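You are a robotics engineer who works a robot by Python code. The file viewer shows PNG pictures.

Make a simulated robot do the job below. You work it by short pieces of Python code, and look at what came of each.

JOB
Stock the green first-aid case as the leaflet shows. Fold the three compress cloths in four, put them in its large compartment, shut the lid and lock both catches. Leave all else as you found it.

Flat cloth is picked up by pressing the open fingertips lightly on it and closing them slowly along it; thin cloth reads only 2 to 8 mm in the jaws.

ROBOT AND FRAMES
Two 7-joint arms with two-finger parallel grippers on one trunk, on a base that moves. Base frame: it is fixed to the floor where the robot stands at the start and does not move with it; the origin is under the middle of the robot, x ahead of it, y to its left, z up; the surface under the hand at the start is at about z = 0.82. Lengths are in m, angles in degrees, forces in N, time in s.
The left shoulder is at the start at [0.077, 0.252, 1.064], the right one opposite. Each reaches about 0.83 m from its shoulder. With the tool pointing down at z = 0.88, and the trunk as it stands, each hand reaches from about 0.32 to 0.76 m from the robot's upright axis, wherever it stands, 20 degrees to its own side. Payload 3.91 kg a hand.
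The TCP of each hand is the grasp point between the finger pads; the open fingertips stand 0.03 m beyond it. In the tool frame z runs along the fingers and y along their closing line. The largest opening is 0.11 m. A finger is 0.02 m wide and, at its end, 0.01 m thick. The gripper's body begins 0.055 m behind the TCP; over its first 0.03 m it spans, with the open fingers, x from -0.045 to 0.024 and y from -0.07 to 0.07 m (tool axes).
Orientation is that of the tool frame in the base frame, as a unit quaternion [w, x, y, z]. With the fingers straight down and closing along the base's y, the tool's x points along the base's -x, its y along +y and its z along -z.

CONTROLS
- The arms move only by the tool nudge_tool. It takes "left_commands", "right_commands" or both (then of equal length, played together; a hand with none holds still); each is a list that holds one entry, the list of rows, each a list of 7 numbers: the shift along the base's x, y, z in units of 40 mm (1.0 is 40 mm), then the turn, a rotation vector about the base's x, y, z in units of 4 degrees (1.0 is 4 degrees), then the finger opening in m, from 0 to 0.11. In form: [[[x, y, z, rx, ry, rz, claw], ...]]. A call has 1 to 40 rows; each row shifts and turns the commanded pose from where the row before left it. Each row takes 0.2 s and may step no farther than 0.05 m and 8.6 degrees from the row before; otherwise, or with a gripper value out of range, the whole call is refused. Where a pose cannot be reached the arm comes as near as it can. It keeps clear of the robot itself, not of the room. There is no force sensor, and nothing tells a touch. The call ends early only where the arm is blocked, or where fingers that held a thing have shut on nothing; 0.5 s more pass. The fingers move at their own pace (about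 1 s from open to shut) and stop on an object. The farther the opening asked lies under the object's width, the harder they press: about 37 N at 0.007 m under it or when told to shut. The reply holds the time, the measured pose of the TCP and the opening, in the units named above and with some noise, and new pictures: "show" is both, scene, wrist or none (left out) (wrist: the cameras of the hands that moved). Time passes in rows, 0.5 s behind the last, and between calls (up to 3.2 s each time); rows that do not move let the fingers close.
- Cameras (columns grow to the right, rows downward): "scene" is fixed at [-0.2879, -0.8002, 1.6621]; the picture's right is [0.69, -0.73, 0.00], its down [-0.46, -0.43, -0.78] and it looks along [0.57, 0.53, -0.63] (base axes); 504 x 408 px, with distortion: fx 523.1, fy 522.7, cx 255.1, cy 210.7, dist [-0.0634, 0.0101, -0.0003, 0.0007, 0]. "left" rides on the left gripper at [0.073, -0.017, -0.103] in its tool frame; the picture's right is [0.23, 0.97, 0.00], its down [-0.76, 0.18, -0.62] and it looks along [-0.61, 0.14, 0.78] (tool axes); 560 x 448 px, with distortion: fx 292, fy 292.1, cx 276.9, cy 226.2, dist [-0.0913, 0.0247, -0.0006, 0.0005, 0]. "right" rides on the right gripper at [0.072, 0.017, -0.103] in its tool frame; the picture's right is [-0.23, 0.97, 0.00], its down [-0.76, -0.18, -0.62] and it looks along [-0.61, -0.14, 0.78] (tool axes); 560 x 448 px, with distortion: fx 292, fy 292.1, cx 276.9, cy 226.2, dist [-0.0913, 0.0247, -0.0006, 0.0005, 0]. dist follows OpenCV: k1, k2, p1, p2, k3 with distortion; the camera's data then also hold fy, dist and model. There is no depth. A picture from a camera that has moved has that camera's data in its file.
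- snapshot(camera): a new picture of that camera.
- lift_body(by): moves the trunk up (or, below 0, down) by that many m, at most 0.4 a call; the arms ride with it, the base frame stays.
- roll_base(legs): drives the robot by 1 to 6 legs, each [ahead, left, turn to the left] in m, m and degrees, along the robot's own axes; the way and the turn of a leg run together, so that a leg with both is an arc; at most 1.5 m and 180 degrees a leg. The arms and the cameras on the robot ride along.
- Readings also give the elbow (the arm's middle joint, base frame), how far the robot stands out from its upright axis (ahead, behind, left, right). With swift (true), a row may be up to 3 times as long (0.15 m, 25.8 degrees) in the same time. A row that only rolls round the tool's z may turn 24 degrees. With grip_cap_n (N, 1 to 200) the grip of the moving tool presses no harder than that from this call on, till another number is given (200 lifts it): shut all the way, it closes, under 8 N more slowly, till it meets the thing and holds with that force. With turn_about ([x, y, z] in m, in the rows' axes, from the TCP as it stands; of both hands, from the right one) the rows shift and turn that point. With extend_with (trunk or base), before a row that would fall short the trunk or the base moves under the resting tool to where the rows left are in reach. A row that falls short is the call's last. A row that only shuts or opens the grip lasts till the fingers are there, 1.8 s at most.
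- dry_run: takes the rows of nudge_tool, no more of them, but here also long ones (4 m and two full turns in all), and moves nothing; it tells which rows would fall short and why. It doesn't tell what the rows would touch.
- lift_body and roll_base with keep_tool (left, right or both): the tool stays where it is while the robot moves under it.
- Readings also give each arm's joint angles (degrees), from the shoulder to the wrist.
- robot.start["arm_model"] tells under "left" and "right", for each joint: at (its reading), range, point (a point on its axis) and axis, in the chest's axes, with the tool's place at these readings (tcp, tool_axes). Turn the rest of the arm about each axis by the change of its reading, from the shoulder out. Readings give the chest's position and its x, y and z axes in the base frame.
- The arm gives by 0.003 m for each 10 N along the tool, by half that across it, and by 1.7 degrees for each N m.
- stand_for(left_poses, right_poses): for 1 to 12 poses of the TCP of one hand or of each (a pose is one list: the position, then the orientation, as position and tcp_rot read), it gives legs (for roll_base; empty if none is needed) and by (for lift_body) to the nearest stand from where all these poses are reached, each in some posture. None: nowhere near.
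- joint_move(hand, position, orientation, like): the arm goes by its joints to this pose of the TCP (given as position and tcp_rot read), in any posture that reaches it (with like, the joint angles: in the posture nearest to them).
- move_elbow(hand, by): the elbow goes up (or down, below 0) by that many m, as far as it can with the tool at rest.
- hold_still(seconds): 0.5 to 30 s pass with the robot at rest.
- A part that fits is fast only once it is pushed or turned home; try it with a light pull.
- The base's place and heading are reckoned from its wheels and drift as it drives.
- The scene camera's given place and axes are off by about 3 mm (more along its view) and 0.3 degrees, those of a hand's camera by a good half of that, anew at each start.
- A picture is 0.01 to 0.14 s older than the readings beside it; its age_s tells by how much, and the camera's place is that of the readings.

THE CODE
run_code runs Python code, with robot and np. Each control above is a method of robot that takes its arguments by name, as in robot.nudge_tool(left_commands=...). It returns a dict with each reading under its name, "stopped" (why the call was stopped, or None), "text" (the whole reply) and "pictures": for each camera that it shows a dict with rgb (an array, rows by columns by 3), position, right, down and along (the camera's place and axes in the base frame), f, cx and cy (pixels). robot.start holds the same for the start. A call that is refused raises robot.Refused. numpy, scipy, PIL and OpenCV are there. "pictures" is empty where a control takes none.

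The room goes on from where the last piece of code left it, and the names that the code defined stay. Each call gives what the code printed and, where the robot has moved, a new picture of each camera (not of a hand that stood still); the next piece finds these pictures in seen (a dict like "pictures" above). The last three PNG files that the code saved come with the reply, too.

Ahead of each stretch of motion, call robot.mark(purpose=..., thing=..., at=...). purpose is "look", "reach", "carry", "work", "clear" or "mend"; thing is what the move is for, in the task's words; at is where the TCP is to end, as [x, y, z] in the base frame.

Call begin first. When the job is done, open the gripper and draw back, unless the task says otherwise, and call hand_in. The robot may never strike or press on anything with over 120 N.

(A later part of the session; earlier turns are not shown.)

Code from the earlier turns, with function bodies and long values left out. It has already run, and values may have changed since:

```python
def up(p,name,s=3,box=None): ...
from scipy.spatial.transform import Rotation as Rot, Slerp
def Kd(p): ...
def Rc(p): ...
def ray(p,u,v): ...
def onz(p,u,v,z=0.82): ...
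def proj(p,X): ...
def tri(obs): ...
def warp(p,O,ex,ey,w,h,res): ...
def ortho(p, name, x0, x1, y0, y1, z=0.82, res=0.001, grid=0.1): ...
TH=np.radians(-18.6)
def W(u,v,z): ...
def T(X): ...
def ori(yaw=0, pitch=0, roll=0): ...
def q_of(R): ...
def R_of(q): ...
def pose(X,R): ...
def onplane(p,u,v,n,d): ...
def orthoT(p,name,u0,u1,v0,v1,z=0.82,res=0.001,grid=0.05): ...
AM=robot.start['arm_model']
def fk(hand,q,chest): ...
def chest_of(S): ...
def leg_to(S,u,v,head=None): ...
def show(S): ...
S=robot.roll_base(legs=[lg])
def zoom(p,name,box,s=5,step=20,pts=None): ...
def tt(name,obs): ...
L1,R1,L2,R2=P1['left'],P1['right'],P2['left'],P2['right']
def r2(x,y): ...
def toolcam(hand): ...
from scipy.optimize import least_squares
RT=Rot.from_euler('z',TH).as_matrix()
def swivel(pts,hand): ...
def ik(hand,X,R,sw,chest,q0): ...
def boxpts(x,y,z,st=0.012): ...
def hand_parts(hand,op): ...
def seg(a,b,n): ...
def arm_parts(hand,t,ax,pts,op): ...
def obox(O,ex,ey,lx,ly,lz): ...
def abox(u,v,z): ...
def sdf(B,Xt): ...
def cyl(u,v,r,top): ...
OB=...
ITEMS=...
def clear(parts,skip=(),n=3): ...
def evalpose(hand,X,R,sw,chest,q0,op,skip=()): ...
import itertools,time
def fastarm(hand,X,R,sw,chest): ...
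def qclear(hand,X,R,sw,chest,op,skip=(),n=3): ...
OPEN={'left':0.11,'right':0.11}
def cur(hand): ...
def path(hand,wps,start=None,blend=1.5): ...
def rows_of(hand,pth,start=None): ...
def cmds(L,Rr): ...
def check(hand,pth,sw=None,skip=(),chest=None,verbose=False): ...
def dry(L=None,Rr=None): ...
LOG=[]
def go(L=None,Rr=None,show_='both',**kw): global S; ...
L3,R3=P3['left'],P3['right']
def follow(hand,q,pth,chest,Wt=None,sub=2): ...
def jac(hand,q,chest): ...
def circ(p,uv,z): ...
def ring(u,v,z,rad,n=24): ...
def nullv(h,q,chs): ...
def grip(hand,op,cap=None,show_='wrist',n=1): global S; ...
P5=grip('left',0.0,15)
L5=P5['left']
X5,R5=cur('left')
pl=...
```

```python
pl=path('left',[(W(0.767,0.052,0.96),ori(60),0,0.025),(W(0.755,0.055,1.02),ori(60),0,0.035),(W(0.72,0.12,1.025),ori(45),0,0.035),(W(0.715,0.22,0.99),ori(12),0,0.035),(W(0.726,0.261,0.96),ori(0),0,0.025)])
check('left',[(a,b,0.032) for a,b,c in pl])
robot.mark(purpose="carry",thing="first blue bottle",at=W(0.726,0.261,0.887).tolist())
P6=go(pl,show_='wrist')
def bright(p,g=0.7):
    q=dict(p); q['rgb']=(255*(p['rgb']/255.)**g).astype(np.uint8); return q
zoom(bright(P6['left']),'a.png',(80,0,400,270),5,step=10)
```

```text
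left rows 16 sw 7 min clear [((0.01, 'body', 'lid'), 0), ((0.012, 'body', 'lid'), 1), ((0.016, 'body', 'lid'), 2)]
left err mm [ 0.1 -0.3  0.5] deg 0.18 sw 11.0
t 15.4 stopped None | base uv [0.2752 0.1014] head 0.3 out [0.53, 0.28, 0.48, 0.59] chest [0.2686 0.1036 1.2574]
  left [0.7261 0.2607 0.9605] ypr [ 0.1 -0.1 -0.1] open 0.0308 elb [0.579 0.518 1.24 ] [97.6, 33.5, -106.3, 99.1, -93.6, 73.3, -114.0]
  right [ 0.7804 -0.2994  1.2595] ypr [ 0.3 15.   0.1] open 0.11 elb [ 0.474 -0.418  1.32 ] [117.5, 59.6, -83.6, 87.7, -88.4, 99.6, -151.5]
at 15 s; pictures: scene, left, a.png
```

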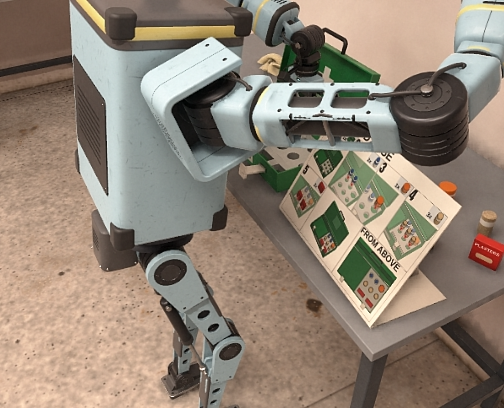

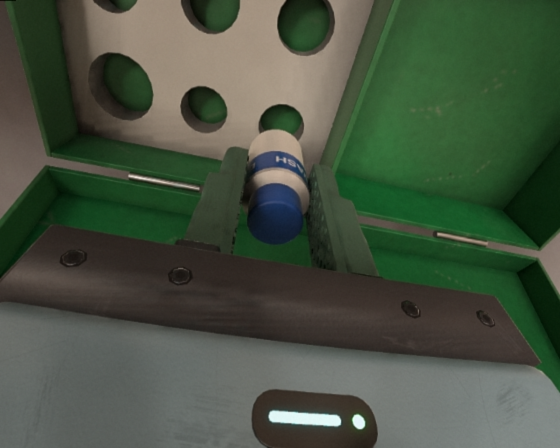

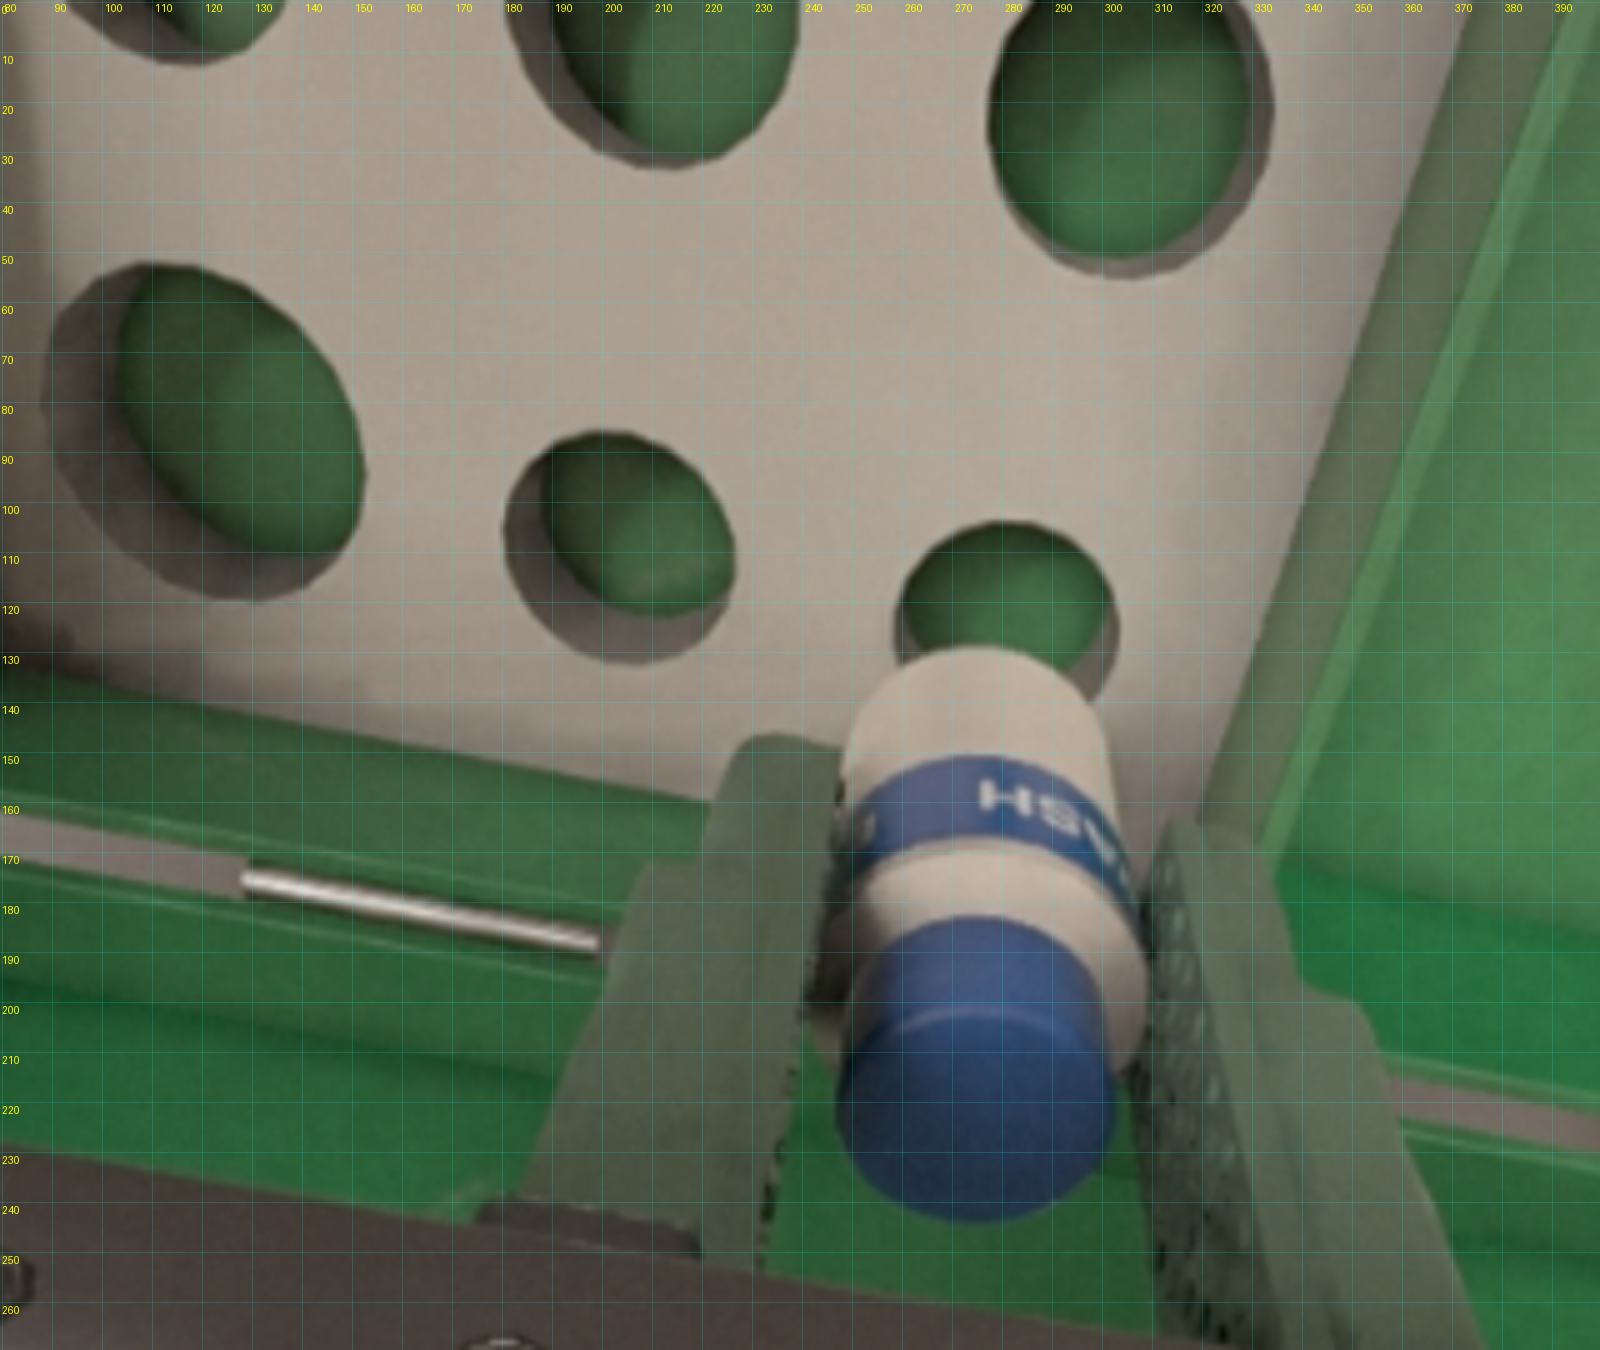

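```python
from scipy.ndimage import map_coordinates, gaussian_filter
def fitc(p,u,v,z,rad,ang=(0,360),sign=1,ch=0,span=0.004,fixr=False,it=3,ret=False):
    """edge circle fit; ang measured from +u toward +v; sign=+1: brighter outside"""
    im=p['rgb'].astype(float); g=im[...,ch] if isinstance(ch,int) else im@np.array(ch,float); g=gaussian_filter(g,0.6)
    c=np.array([u,v]); r0=rad
    for k in range(it):
        E=[];G=[]
        rs=np.linspace(rad-span,rad+span,81)
        for a in np.radians(np.arange(ang[0],ang[1],4)):
            d=np.array([np.cos(a),np.sin(a)]); Xs=c+rs[:,None]*d; uv=proj(p,np.c_[Xs,np.full(81,z)]@RT.T)
            if not(np.all(uv>1) and np.all(uv[:,0]<g.shape[1]-2) and np.all(uv[:,1]<g.shape[0]-2)): continue
            pr_=map_coordinates(g,[uv[:,1],uv[:,0]],order=3,prefilter=False); gr=np.gradient(pr_)*sign if sign else np.abs(np.gradient(pr_)); i=np.argmax(gr)
            if 0<i<80: E.append(Xs[i]);G.append(gr[i])
        E=np.array(E)
        s=least_squares(lambda x:(np.linalg.norm(E-x[:2],axis=1)-(r0 if fixr else x[2]))*1000,[c[0],c[1],rad],loss='cauchy',f_scale=0.25,x_scale=0.001)
        c=s.x[:2]; rad=r0 if fixr else s.x[2]; span=max(0.0015,span*0.6)
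    out=(c.round(4),round(float(rad),4),round(float(np.median(np.abs(s.fun))),2),len(E))
    return out
L6=P6['left']
for z in(0.843,0.846,0.849):
    print(z,'bL',fitc(L6,0.726,0.262,z,0.017,(70,290)),'bM',fitc(L6,0.726,0.2,z,0.017),'jar',fitc(L6,0.727,0.143,z,0.023),'mL',fitc(L6,0.662,0.262,z,0.018))
    print('   L1 mR',fitc(L1,0.66,0.14,z,0.018),'jar',fitc(L1,0.725,0.143,z,0.023),'| R2 bL',fitc(R2,0.726,0.261,z,0.017),'bM',fitc(R2,0.726,0.2,z,0.017),'jar',fitc(R2,0.726,0.143,z,0.023))
X6,_=cur('left'); print('tcp',T(X6))
zb=X6[2]-(0.8811-0.82)
print('foot',fitc(L6,0.727,0.26,zb,0.016,(120,260),sign=-1,fixr=True),fitc(L6,0.727,0.26,zb,0.016,(120,260),sign=-1))
print('cap',circ(L6,[(274.5,202),(246.6,221.5),(302.8,221.5),(274.5,244.2)],zb+0.068))
```

```text
0.843 bL (array([0.7289, 0.2636]), 0.0173, 0.04, 55) bM (array([0.7295, 0.2043]), 0.0174, 0.04, 90) jar (array([0.7259, 0.143 ]), 0.0234, 0.11, 90) mL (array([0.6594, 0.263 ]), 0.0184, 0.06, 64)
   L1 mR (array([0.6628, 0.1408]), 0.0179, 0.09, 90) jar (array([0.7274, 0.1434]), 0.0229, 0.19, 90) | R2 bL (array([0.7272, 0.2631]), 0.0168, 0.07, 90) bM (array([0.7279, 0.2042]), 0.0168, 0.08, 90) jar (array([0.7243, 0.143 ]), 0.0229, 0.08, 90)
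0.846 bL (array([0.7279, 0.2633]), 0.0171, 0.04, 55) bM (array([0.7284, 0.2048]), 0.0171, 0.04, 90) jar (array([0.7249, 0.1443]), 0.0231, 0.11, 90) mL (array([0.6593, 0.2627]), 0.0181, 0.06, 64)
   L1 mR (array([0.6609, 0.142 ]), 0.0178, 0.09, 90) jar (array([0.7252, 0.1445]), 0.0227, 0.18, 90) | R2 bL (array([0.7266, 0.2614]), 0.0167, 0.08, 90) bM (array([0.7272, 0.2028]), 0.0167, 0.08, 90) jar (array([0.7237, 0.142 ]), 0.0228, 0.08, 90)
0.849 bL (array([0.7269, 0.263 ]), 0.0169, 0.04, 55) bM (array([0.7274, 0.2053]), 0.0169, 0.04, 90) jar (array([0.7239, 0.1457]), 0.0228, 0.11, 90) mL (array([0.6592, 0.2625]), 0.0179, 0.04, 64)
   L1 mR (array([0.6591, 0.1431]), 0.0177, 0.11, 90) jar (array([0.723 , 0.1456]), 0.0226, 0.18, 90) | R2 bL (array([0.7259, 0.2597]), 0.0166, 0.08, 90) bM (array([0.7265, 0.2015]), 0.0166, 0.08, 90) jar (array([0.723 , 0.1411]), 0.0227, 0.08, 90)
tcp [0.7261 0.2607 0.9605]
foot (array([0.7273, 0.2591]), 0.016, 0.04, 35) (array([0.7271, 0.259 ]), 0.0158, 0.04, 35)
cap (array([0.7274, 0.2596]), np.float64(0.0115), 0.0003)
at 15 s; pictures: none, as the robot has not moved
```

```python
pl=path('left',[(W(0.7270,0.2650,0.917),ori(0),0,0.02)])
P7=go(pl,show_='wrist'); L7=P7['left']; X7,_=cur('left'); zb=X7[2]-0.0611
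print('foot',fitc(L7,0.728,0.2635,zb,0.016,(120,260),sign=-1,fixr=True,span=0.002),zb)
for z in(0.843,0.845,0.847): print(z,'bL',fitc(L7,0.728,0.2635,z,0.017,(140,250),span=0.0015,fixr=True),'bM',fitc(L7,0.7287,0.2046,z,0.017,(100,300)),'mL',fitc(L7,0.659,0.2627,z,0.018))
zoom(bright(L7),'a.png',(200,80,360,250),7,step=10)
```

```text
left err mm [ 0.1  0.4 -0.6] deg 0.39 sw 11.6
t 16.4 stopped None | base uv [0.2752 0.1014] head 0.3 out [0.53, 0.28, 0.48, 0.59] chest [0.2687 0.1037 1.2574]
  left [0.7271 0.2654 0.9164] ypr [-0.2  0.2 -0.3] open 0.0308 elb [0.578 0.514 1.216] [93.2, 32.8, -108.0, 96.3, -97.4, 69.4, -115.1]
  right [ 0.7803 -0.2993  1.2595] ypr [ 0.3 15.   0.1] open 0.11 elb [ 0.474 -0.418  1.32 ] [117.5, 59.6, -83.6, 87.7, -88.4, 99.6, -151.5]
foot (array([0.7285, 0.2635]), 0.016, 0.04, 35) 0.8553
0.843 bL (array([0.7287, 0.2638]), 0.017, 0.09, 28) bM (array([0.7298, 0.2042]), 0.0175, 0.04, 50) mL (array([0.6593, 0.2633]), 0.0186, 0.07, 60)
0.845 bL (array([0.7281, 0.2636]), 0.017, 0.07, 28) bM (array([0.7289, 0.2047]), 0.0173, 0.06, 50) mL (array([0.6593, 0.2631]), 0.0183, 0.07, 60)
0.847 bL (array([0.7275, 0.2635]), 0.017, 0.04, 28) bM (array([0.7281, 0.2052]), 0.0171, 0.05, 50) mL (array([0.6592, 0.2629]), 0.0181, 0.06, 60)
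at 16 s; pictures: scene, left, a.png
```

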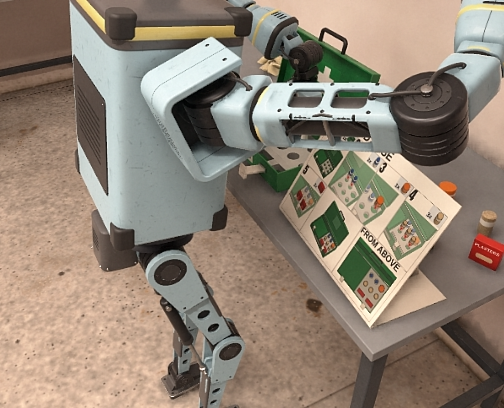

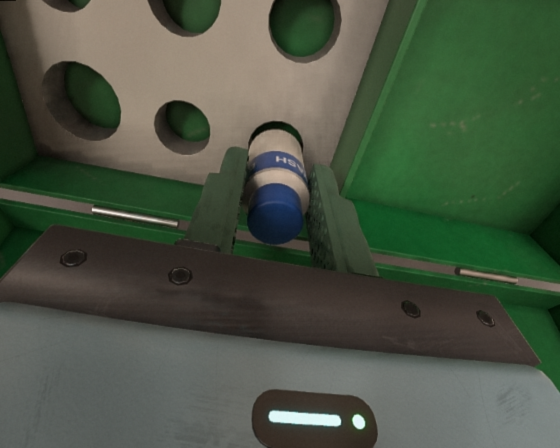

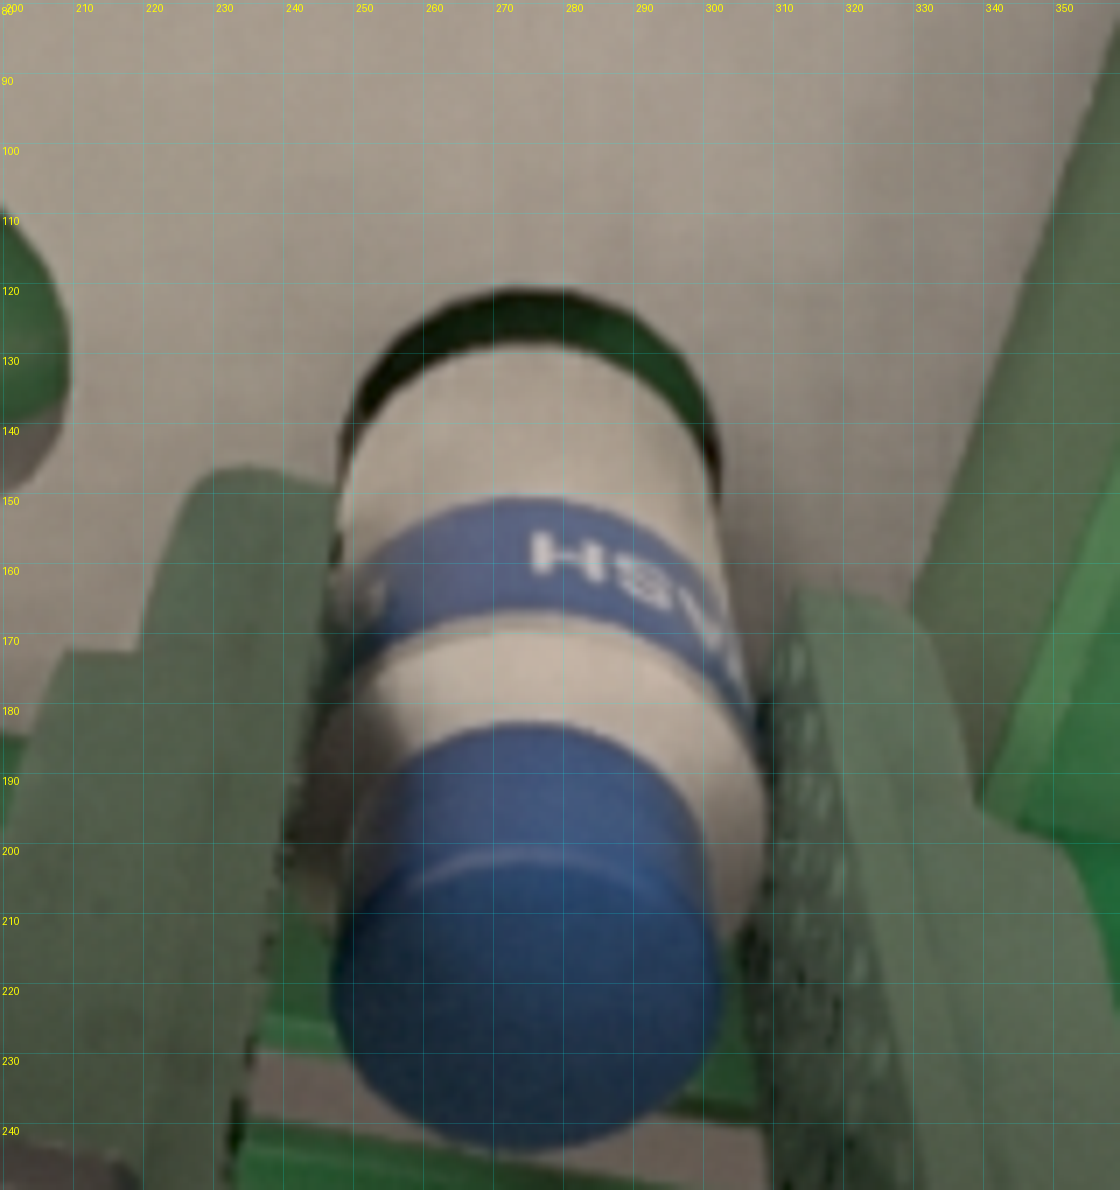

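```python
for z in (0.822,0.824,0.826): print(z,fitc(L7,0.7289,0.2047,z,0.0172,(-100,-10),ch=[-1,1,0],sign=-1,span=0.002,fixr=True))
pl=path('left',[(W(0.7270,0.2653,0.8855),ori(0),0,0.008)],blend=1)
P8=go(pl,show_='wrist')
zoom(bright(P8['left']),'a.png',(200,80,360,250),6,step=10)
```

```text
0.822 (array([0.7292, 0.2045]), 0.0172, 0.16, 23)
0.824 (array([0.7283, 0.2051]), 0.0172, 0.15, 23)
0.826 (array([0.7274, 0.2057]), 0.0172, 0.15, 23)
left err mm [ 0.2 -0.4  2.8] deg 0.49 sw 12.0
t 17.9 stopped None | base uv [0.2752 0.1014] head 0.4 out [0.53, 0.28, 0.47, 0.59] chest [0.2681 0.1036 1.2574]
  left [0.7272 0.2649 0.8883] ypr [ 0.2 -0.1  0.5] open 0.0308 elb [0.581 0.506 1.201] [90.3, 31.1, -109.0, 93.1, -99.2, 67.7, -115.1]
  right [ 0.7805 -0.2999  1.2595] ypr [ 0.2 14.9  0.2] open 0.11 elb [ 0.474 -0.418  1.32 ] [117.4, 59.5, -83.7, 87.4, -88.4, 99.6, -151.6]
at 18 s; pictures: scene, left, a.png
```

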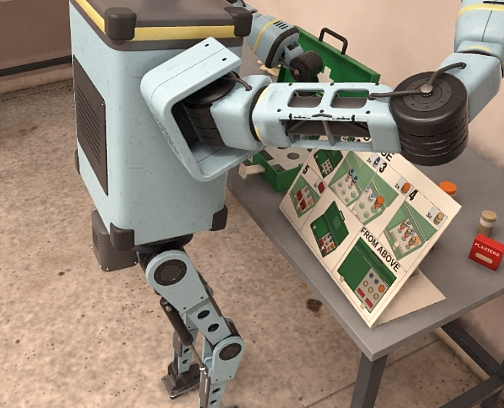

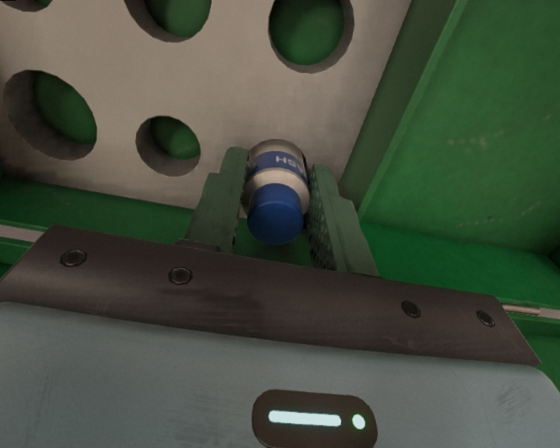

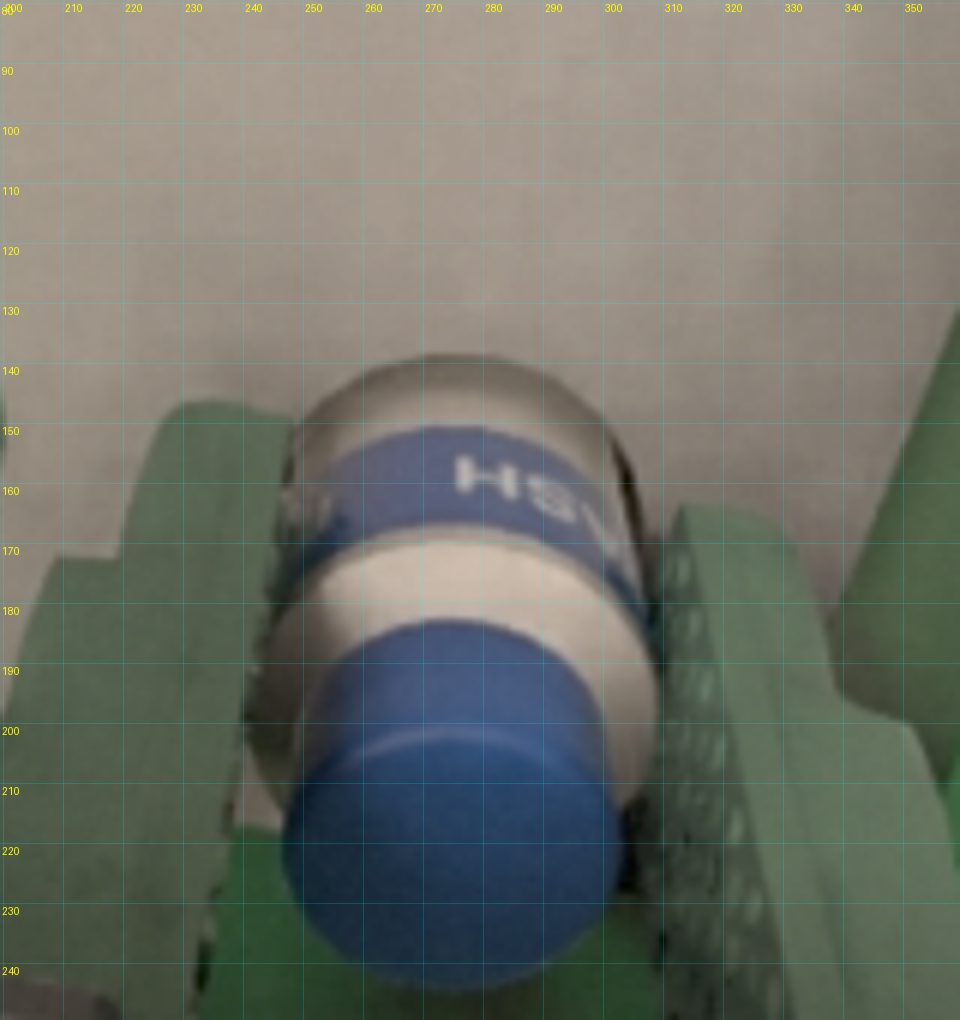

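```python
robot.mark(purpose="clear",thing="first blue bottle",at=W(0.70,0.27,1.0).tolist())
grip('left',0.038,show_='none')
pl=path('left',[(W(0.7265,0.264,0.935),ori(0),0.038,0.02),(W(0.70,0.27,1.0),ori(0),0.06,0.035)])
P9=go(pl,show_='wrist')
ITEMS['blueA']=cyl(0.728,0.2635,0.016,0.894)
zoom(R3,'a.png',(200,0,420,190),6,step=10)
zoom(R3,'b.png',(480,0,560,80),8,step=10)
```

```text
t 18.5 stopped None | base uv [0.2753 0.1014] head 0.3 out [0.53, 0.28, 0.47, 0.59] chest [0.2685 0.1035 1.2575]
  left [0.7273 0.2649 0.8862] ypr [ 0.2 -0.1  0.6] open 0.0378 elb [0.581 0.505 1.2  ] [90.2, 31.1, -109.1, 93.1, -99.4, 67.6, -115.0]
  right [ 0.7808 -0.2997  1.26  ] ypr [ 0.3 15.   0.1] open 0.11 elb [ 0.474 -0.418  1.32 ] [117.5, 59.5, -83.6, 87.5, -88.4, 99.7, -151.6]
left err mm [-0.  -0.  -0.6] deg 0.28 sw 10.2
t 20.2 stopped None | base uv [0.2753 0.1014] head 0.3 out [0.53, 0.28, 0.5, 0.59] chest [0.2688 0.1035 1.2574]
  left [0.7    0.27   0.9994] ypr [-0.2  0.  -0.2] open 0.0598 elb [0.566 0.54  1.261] [101.8, 38.0, -105.0, 107.7, -91.7, 76.5, -111.0]
  right [ 0.7809 -0.2999  1.2595] ypr [ 0.2 14.9  0.2] open 0.11 elb [ 0.475 -0.418  1.32 ] [117.5, 59.5, -83.6, 87.5, -88.4, 99.7, -151.6]
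at 20 s; pictures: scene, left, a.png, b.png
```

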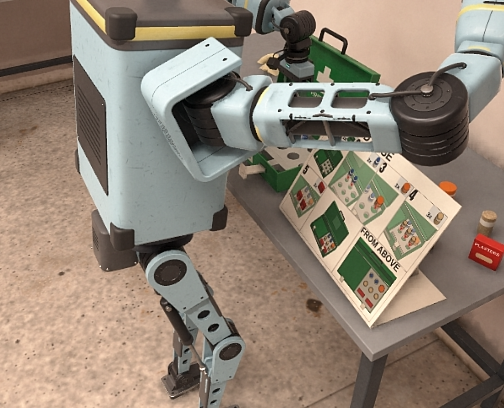

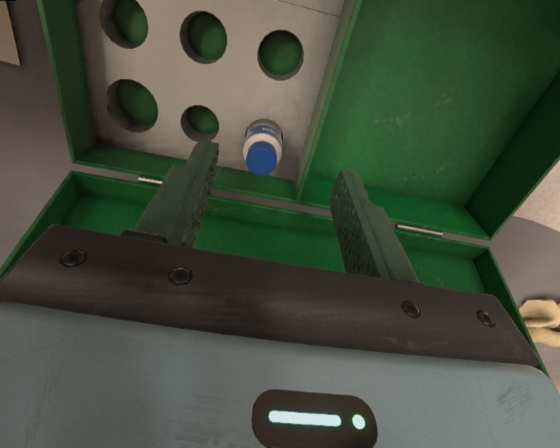

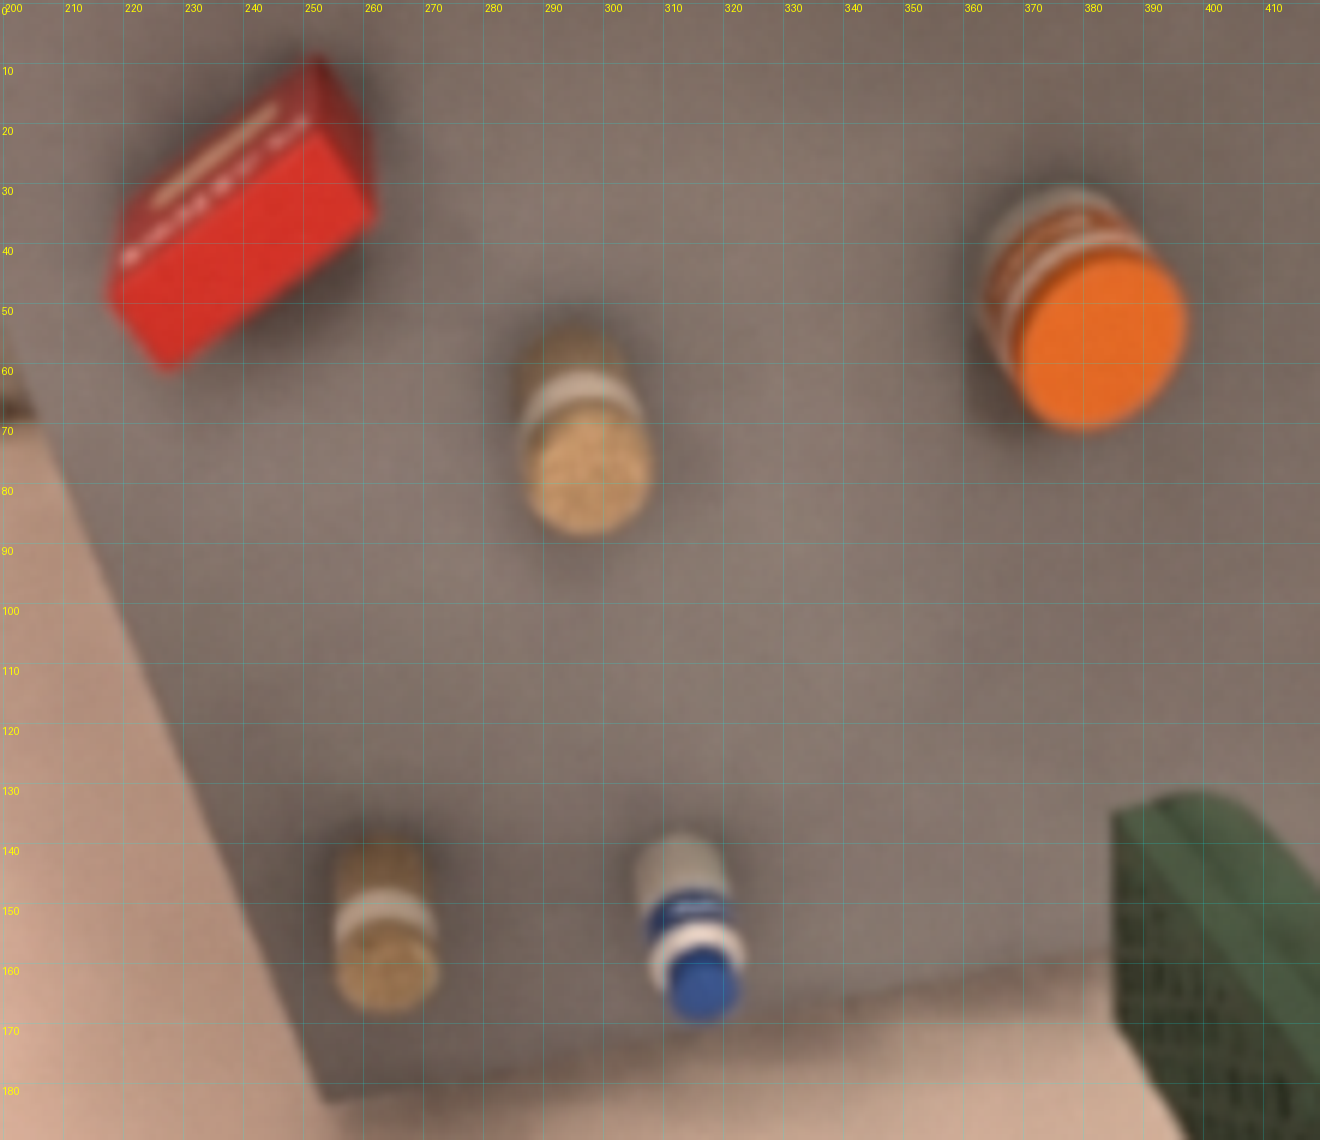

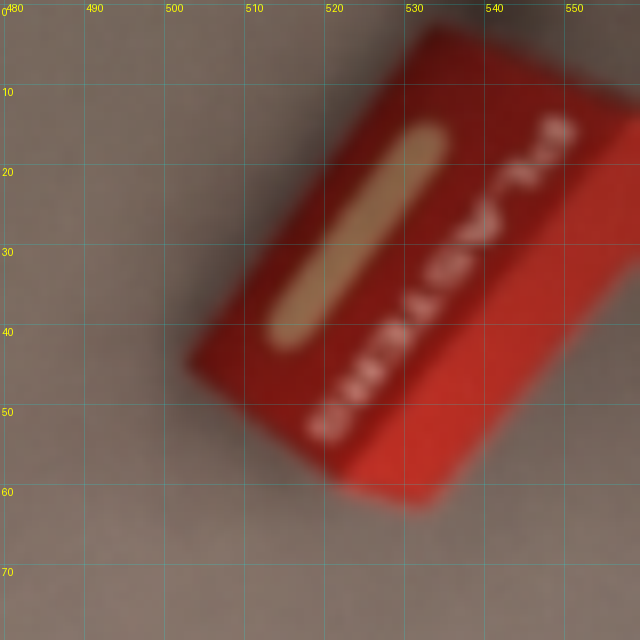

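```python
tt('jar',[r2(609,817),(R3,383,56.7)]); tt('roll2',[r2(352,875),(R3,297.5,78)])
print('blueB',T(onz(R3,316.7,164.3,0.888)),'roll3',T(onz(R3,264,161.7,0.882)),'roll1',T(onz(*r2(272,580),0.882)))
print('box2',[T(onz(R3,*a,0.878)) for a in[(252,21.5),(262.5,35),(227.5,62),(216.8,48.5)]],T(onz(R3,252.5,8.5,0.82)))
print('box1',[T(onz(R3,*a,0.82)) for a in[(533.5,2),(502.7,45)]],[T(onz(R3,*a,0.878)) for a in[(521.5,60),(533.3,63.3)]])
print('table corner',T(onz(R3,253.5,183.3,0.82)),'wall foot',T(onz(R3,203,68,0)),T(onz(R3,68,108,0)),T(onz(R3,66,97,0)),T(onz(R3,0,13,0)))
orthoT(R3,'a.png',0.2,1.4,-1.7,-0.2,0.0,0.002,0.1); orthoT(R2,'b.png',0.2,1.4,-1.7,-0.2,0.0,0.002,0.1)
```

```text
jar [ 0.9138 -0.1343  0.8762] [0.0005, 0.0005]
roll2 [ 0.9182 -0.2711  0.8765] [0.0018, 0.0018]
blueB [ 1.0978 -0.2628  0.888 ] roll3 [ 1.0675 -0.3663  0.882 ] roll1 [ 0.7634 -0.2395  0.882 ]
box2 [array([ 0.8193, -0.3199,  0.878 ]), array([ 0.8399, -0.3101,  0.878 ]), array([ 0.8638, -0.3714,  0.878 ]), array([ 0.8411, -0.38  ,  0.878 ])] [ 0.8193 -0.3189  0.82  ]
box1 [array([0.9057, 0.1235, 0.82  ]), array([0.9653, 0.0983, 0.82  ])] [array([0.9663, 0.0982, 0.878 ]), array([0.9767, 0.1217, 0.878 ])]
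table corner [ 1.1794 -0.42    0.82  ] wall foot [ 1.203 -0.654  0.   ] [ 1.1986 -1.3712  0.    ] [ 1.1479 -1.338   0.    ] [ 0.794  -1.3239  0.    ]
at 20 s; pictures: a.png, b.png
```

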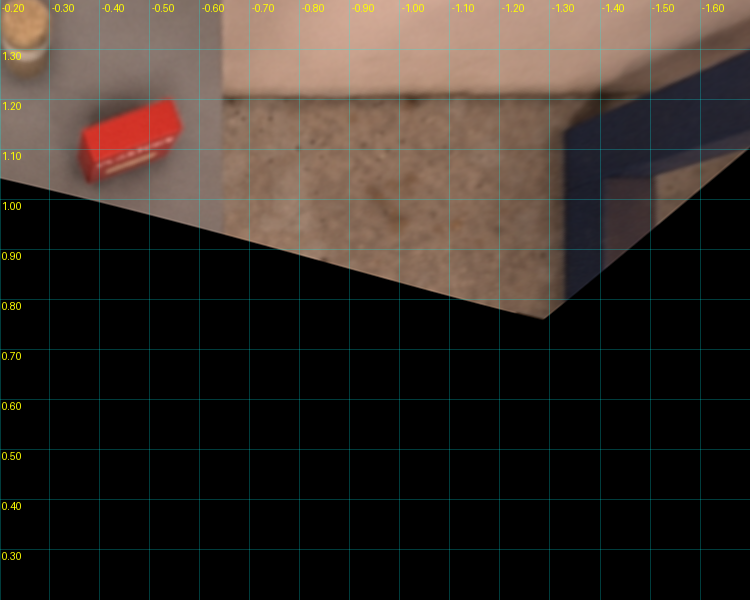

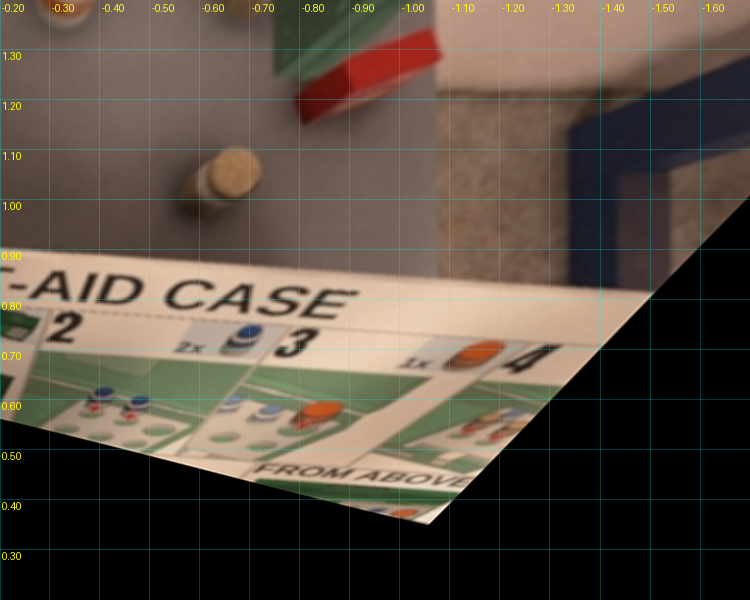

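```python
IP=dict(blueB=(1.098,-0.263),jar=(0.915,-0.135),roll1=(0.764,-0.2395),roll2=(0.918,-0.272),roll3=(1.069,-0.366),box1=(0.940,0.122),box2=(0.841,-0.345))
ITEMS.update(blueB=cyl(*IP['blueB'],0.016,0.889),jar=cyl(*IP['jar'],0.022,0.877),roll1=cyl(*IP['roll1'],0.017,0.882),roll2=cyl(*IP['roll2'],0.017,0.882),roll3=cyl(*IP['roll3'],0.017,0.882),
 box1=obox([0.940,0.122,0.82],[0.0596,-0.0252,0],[0,1,0],(-0.033,0.033),(-0.012,0.012),(0,0.059)),box2=obox([0.841,-0.345,0.82],[0.023,-0.061,0],[1,0,0],(-0.033,0.033),(-0.012,0.012),(0,0.059)))
OB['table']=abox((0.452,1.185),(-0.425,1.17),(0.76,0.82)); OB['wall']=abox((1.195,1.4),(-3,3),(0,3))
def chest_at(u,v,head,dx=-0.0066,z=1.2574,bow=8.85):
    Rz=Rot.from_euler('z',np.degrees(TH)+head,degrees=True); return W(u,v,z)+Rz.apply([dx,0,0]),(Rz*Rot.from_euler('y',bow,degrees=True)).as_matrix()
_HP={}
_hp0=hand_parts
def hand_parts(hand,op):
    k=(hand,round(op,3))
    if k not in _HP: _HP[k]=_hp0(hand,k[1])
    return _HP[k]
def armonly(hand,X,R,sw,chs):
    pts=fastarm(hand,X,R,sw,chs)
    if pts is None: return (-9,'reach','')
    parts=arm_parts(hand,X,R.as_matrix(),pts,0.05); best=(9,)
    for pn in('upper','elbow','fore','shell','wrist'):
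        Xp,rad=parts[pn]; Xt=Xp@RT
        for on in('leaf','lid','wall'):
            best=min(best,(round(float(sdf(OB[on],Xt).min()-rad),3),pn,on))
    return best
t0=time.time()
for nm in('blueB','roll3','jar','roll2','roll1','box2','box1'):
    print(nm)
    for (u,v,hd) in[(0.36,0.1,0),(0.36,-0.05,0),(0.36,-0.05,20),(0.36,-0.2,0),(0.34,-0.2,30),(0.34,-0.35,35),(0.37,-0.5,45)]:
        chs=chest_at(u,v,hd); row=[]
        for sw in(10,45):
            best=(-10,)
            for pit in(0,10,20,30,40):
                s=chs[0]+chs[1]@np.array(AM['right']['point'][1]); d=np.array(IP[nm])-T(s)[:2]; az=np.degrees(np.arctan2(d[1],d[0]))
                c=armonly('right',W(*IP[nm],0.88),ori(az,pit),sw,chs)
                if c[0]>0.03: best=(c[0],pit,c[1:]);break
                if c[0]>best[0]: best=(c[0],pit,c[1:])
            row.append(best)
        print('   ',(u,v,hd),row)
print(time.time()-t0)
for tgt in[(0.7285,0.2047),(0.725,0.144),(0.66,0.263),(0.66,0.142),(0.585,0.16)]:
    print(tgt)
    for (u,v,hd) in[(0.36,-0.05,20),(0.36,0.1,0),(0.28,0.1,0),(0.28,0.25,0),(0.22,0.25,0),(0.25,0.4,0)]:
        print('   ',(u,v,hd),[[armonly('right',W(*tgt,0.886),ori(yaw,pit),sw,chest_at(u,v,hd))[0] for sw in(10,45,70)] for yaw,pit in((0,0),(0,20),(-25,20))])
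```

```text
blueB
    (0.36, 0.1, 0) [(-9, 0, ('reach', '')), (-9, 0, ('reach', ''))]
    (0.36, -0.05, 0) [(-9, 0, ('reach', '')), (-9, 0, ('reach', ''))]
    (0.36, -0.05, 20) [(0.07, 10, ('upper', 'leaf')), (0.082, 10, ('wrist', 'wall'))]
    (0.36, -0.2, 0) [(-9, 0, ('reach', '')), (-9, 0, ('reach', ''))]
    (0.34, -0.2, 30) [(0.076, 10, ('upper', 'leaf')), (0.081, 10, ('wrist', 'wall'))]
    (0.34, -0.35, 35) [(0.108, 20, ('wrist', 'wall')), (0.108, 20, ('wrist', 'wall'))]
    (0.37, -0.5, 45) [(0.125, 30, ('wrist', 'wall')), (0.125, 30, ('wrist', 'wall'))]
roll3
    (0.36, 0.1, 0) [(-9, 0, ('reach', '')), (-9, 0, ('reach', ''))]
    (0.36, -0.05, 0) [(0.013, 40, ('elbow', 'leaf')), (0.055, 40, ('elbow', 'leaf'))]
    (0.36, -0.05, 20) [(0.07, 10, ('upper', 'leaf')), (0.108, 10, ('upper', 'leaf'))]
    (0.36, -0.2, 0) [(0.062, 40, ('elbow', 'leaf')), (0.078, 40, ('elbow', 'leaf'))]
    (0.34, -0.2, 30) [(0.078, 0, ('wrist', 'wall')), (0.078, 0, ('wrist', 'wall'))]
    (0.34, -0.35, 35) [(0.078, 0, ('wrist', 'wall')), (0.078, 0, ('wrist', 'wall'))]
    (0.37, -0.5, 45) [(0.078, 0, ('wrist', 'wall')), (0.078, 0, ('wrist', 'wall'))]
jar
    (0.36, 0.1, 0) [(0.042, 0, ('elbow', 'leaf')), (0.097, 0, ('shell', 'leaf'))]
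    (0.36, -0.05, 0) [(0.045, 0, ('elbow', 'leaf')), (0.1, 0, ('shell', 'leaf'))]
    (0.36, -0.05, 20) [(0.085, 0, ('upper', 'leaf')), (0.144, 0, ('shell', 'leaf'))]
    (0.36, -0.2, 0) [(0.033, 10, ('elbow', 'leaf')), (0.071, 10, ('elbow', 'leaf'))]
    (0.34, -0.2, 30) [(0.089, 0, ('upper', 'leaf')), (0.137, 0, ('upper', 'leaf'))]
    (0.34, -0.35, 35) [(0.086, 0, ('upper', 'leaf')), (0.111, 0, ('upper', 'leaf'))]
    (0.37, -0.5, 45) [(0.08, 10, ('elbow', 'leaf')), (0.087, 10, ('elbow', 'leaf'))]
roll2
    (0.36, 0.1, 0) [(0.04, 0, ('fore', 'leaf')), (0.093, 0, ('fore', 'leaf'))]
    (0.36, -0.05, 0) [(0.048, 0, ('elbow', 'leaf')), (0.107, 0, ('shell', 'leaf'))]
    (0.36, -0.05, 20) [(0.085, 0, ('upper', 'leaf')), (0.141, 0, ('shell', 'leaf'))]
    (0.36, -0.2, 0) [(0.064, 0, ('elbow', 'leaf')), (0.104, 0, ('elbow', 'leaf'))]
    (0.34, -0.2, 30) [(0.114, 0, ('upper', 'leaf')), (0.151, 0, ('upper', 'leaf'))]
    (0.34, -0.35, 35) [(0.153, 0, ('shell', 'leaf')), (0.165, 0, ('shell', 'leaf'))]
    (0.37, -0.5, 45) [(0.172, 0, ('shell', 'leaf')), (0.173, 0, ('shell', 'leaf'))]
roll1
    (0.36, 0.1, 0) [(-0.015, 0, ('shell', 'leaf')), (0.014, 0, ('shell', 'leaf'))]
    (0.36, -0.05, 0) [(0.004, 0, ('shell', 'leaf')), (0.027, 0, ('shell', 'leaf'))]
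    (0.36, -0.05, 20) [(0.019, 0, ('shell', 'leaf')), (0.041, 0, ('shell', 'leaf'))]
    (0.36, -0.2, 0) [(0.02, 0, ('shell', 'leaf')), (0.03, 0, ('shell', 'leaf'))]
    (0.34, -0.2, 30) [(0.039, 0, ('shell', 'leaf')), (0.048, 0, ('wrist', 'leaf'))]
    (0.34, -0.35, 35) [(0.047, 0, ('shell', 'leaf')), (0.048, 0, ('wrist', 'leaf'))]
    (0.37, -0.5, 45) [(0.048, 0, ('wrist', 'leaf')), (0.048, 0, ('wrist', 'leaf'))]
box2
    (0.36, 0.1, 0) [(0.012, 0, ('shell', 'leaf')), (0.053, 0, ('shell', 'leaf'))]
    (0.36, -0.05, 0) [(0.036, 0, ('shell', 'leaf')), (0.073, 0, ('shell', 'leaf'))]
    (0.36, -0.05, 20) [(0.051, 0, ('shell', 'leaf')), (0.093, 0, ('shell', 'leaf'))]
    (0.36, -0.2, 0) [(0.065, 0, ('shell', 'leaf')), (0.086, 0, ('shell', 'leaf'))]
    (0.34, -0.2, 30) [(0.092, 0, ('shell', 'leaf')), (0.108, 0, ('shell', 'leaf'))]
    (0.34, -0.35, 35) [(0.111, 0, ('shell', 'leaf')), (0.117, 0, ('shell', 'leaf'))]
    (0.37, -0.5, 45) [(0.124, 0, ('shell', 'leaf')), (0.125, 0, ('shell', 'leaf'))]
box1
    (0.36, 0.1, 0) [(-0.014, 40, ('wrist', 'lid')), (-0.014, 40, ('wrist', 'lid'))]
    (0.36, -0.05, 0) [(0.002, 40, ('fore', 'leaf')), (0.006, 40, ('wrist', 'lid'))]
    (0.36, -0.05, 20) [(0.012, 40, ('wrist', 'lid')), (0.012, 40, ('wrist', 'lid'))]
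    (0.36, -0.2, 0) [(-9, 0, ('reach', '')), (-9, 0, ('reach', ''))]
    (0.34, -0.2, 30) [(0.026, 40, ('wrist', 'lid')), (0.026, 40, ('wrist', 'lid'))]
    (0.34, -0.35, 35) [(-9, 0, ('reach', '')), (-9, 0, ('reach', ''))]
    (0.37, -0.5, 45) [(-9, 0, ('reach', '')), (-9, 0, ('reach', ''))]
0.07203388214111328
(0.7285, 0.2047)
    (0.36, -0.05, 20) [[0.008, 0.037, 0.044], [-0.003, 0.033, 0.055], [0.011, 0.042, 0.063]]
    (0.36, 0.1, 0) [[0.006, 0.042, 0.044], [-0.004, 0.05, 0.076], [0.016, 0.063, 0.093]]
    (0.28, 0.1, 0) [[0.005, 0.039, 0.044], [0.006, 0.048, 0.073], [0.027, 0.062, 0.089]]
    (0.28, 0.25, 0) [[0.008, 0.044, 0.044], [0.008, 0.058, 0.087], [0.028, 0.075, 0.099]]
    (0.22, 0.25, 0) [[0.02, 0.044, 0.044], [0.028, 0.063, 0.086], [0.04, 0.08, 0.099]]
    (0.25, 0.4, 0) [[0.027, 0.044, 0.044], [0.04, 0.071, 0.093], [0.048, 0.09, 0.099]]
(0.725, 0.144)
    (0.36, -0.05, 20) [[-0.002, 0.018, 0.029], [-0.013, 0.006, 0.022], [-0.01, 0.019, 0.038]]
    (0.36, 0.1, 0) [[-0.006, 0.02, 0.033], [-0.016, 0.012, 0.03], [-0.016, 0.028, 0.051]]
    (0.28, 0.1, 0) [[-0.017, 0.009, 0.025], [-0.012, 0.012, 0.029], [-0.006, 0.027, 0.049]]
    (0.28, 0.25, 0) [[-0.011, 0.018, 0.037], [-0.012, 0.017, 0.038], [-0.002, 0.034, 0.057]]
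    (0.22, 0.25, 0) [[-0.007, 0.016, 0.032], [0.004, 0.021, 0.038], [0.012, 0.039, 0.057]]
    (0.25, 0.4, 0) [[-0.001, 0.024, 0.043], [0.014, 0.026, 0.044], [0.025, 0.045, 0.063]]
(0.66, 0.263)
    (0.36, -0.05, 20) [[0.028, 0.066, 0.081], [0.037, 0.084, 0.105], [0.048, 0.09, 0.112]]
    (0.36, 0.1, 0) [[0.035, 0.089, 0.111], [0.038, 0.103, 0.141], [0.045, 0.119, 0.152]]
    (0.28, 0.1, 0) [[0.056, 0.088, 0.111], [0.065, 0.107, 0.14], [0.078, 0.123, 0.151]]
    (0.28, 0.25, 0) [[0.049, 0.103, 0.111], [0.055, 0.116, 0.157], [0.061, 0.133, 0.163]]
    (0.22, 0.25, 0) [[0.068, 0.108, 0.111], [0.081, 0.123, 0.157], [0.092, 0.139, 0.166]]
    (0.25, 0.4, 0) [[0.071, 0.111, 0.111], [0.085, 0.128, 0.163], [0.093, 0.144, 0.162]]
(0.66, 0.142)
    (0.36, -0.05, 20) [[-0.009, 0.01, 0.026], [-0.013, 0.028, 0.053], [-0.011, 0.037, 0.065]]
    (0.36, 0.1, 0) [[-0.012, 0.017, 0.035], [-0.007, 0.035, 0.06], [-0.002, 0.048, 0.075]]
    (0.28, 0.1, 0) [[-0.009, 0.017, 0.034], [0.017, 0.042, 0.061], [0.019, 0.053, 0.074]]
    (0.28, 0.25, 0) [[-0.006, 0.021, 0.043], [0.024, 0.044, 0.063], [0.025, 0.057, 0.08]]
    (0.22, 0.25, 0) [[0.006, 0.024, 0.043], [0.037, 0.051, 0.069], [0.042, 0.064, 0.082]]
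    (0.25, 0.4, 0) [[0.019, 0.03, 0.051], [0.049, 0.057, 0.07], [0.056, 0.068, 0.083]]
(0.585, 0.16)
    (0.36, -0.05, 20) [[-0.001, 0.048, 0.073], [0.03, 0.081, 0.11], [0.034, 0.085, 0.119]]
    (0.36, 0.1, 0) [[0.008, 0.056, 0.082], [0.032, 0.087, 0.118], [0.037, 0.096, 0.13]]
    (0.28, 0.1, 0) [[0.03, 0.062, 0.082], [0.056, 0.096, 0.119], [0.057, 0.104, 0.13]]
    (0.28, 0.25, 0) [[0.037, 0.065, 0.085], [0.061, 0.093, 0.117], [0.058, 0.102, 0.132]]
    (0.22, 0.25, 0) [[0.052, 0.072, 0.09], [0.084, 0.104, 0.122], [0.083, 0.113, 0.135]]
    (0.25, 0.4, 0) [[0.066, 0.076, 0.09], [0.101, 0.106, 0.118], [0.102, 0.114, 0.131]]
at 20 s; pictures: none, as the robot has not moved
```

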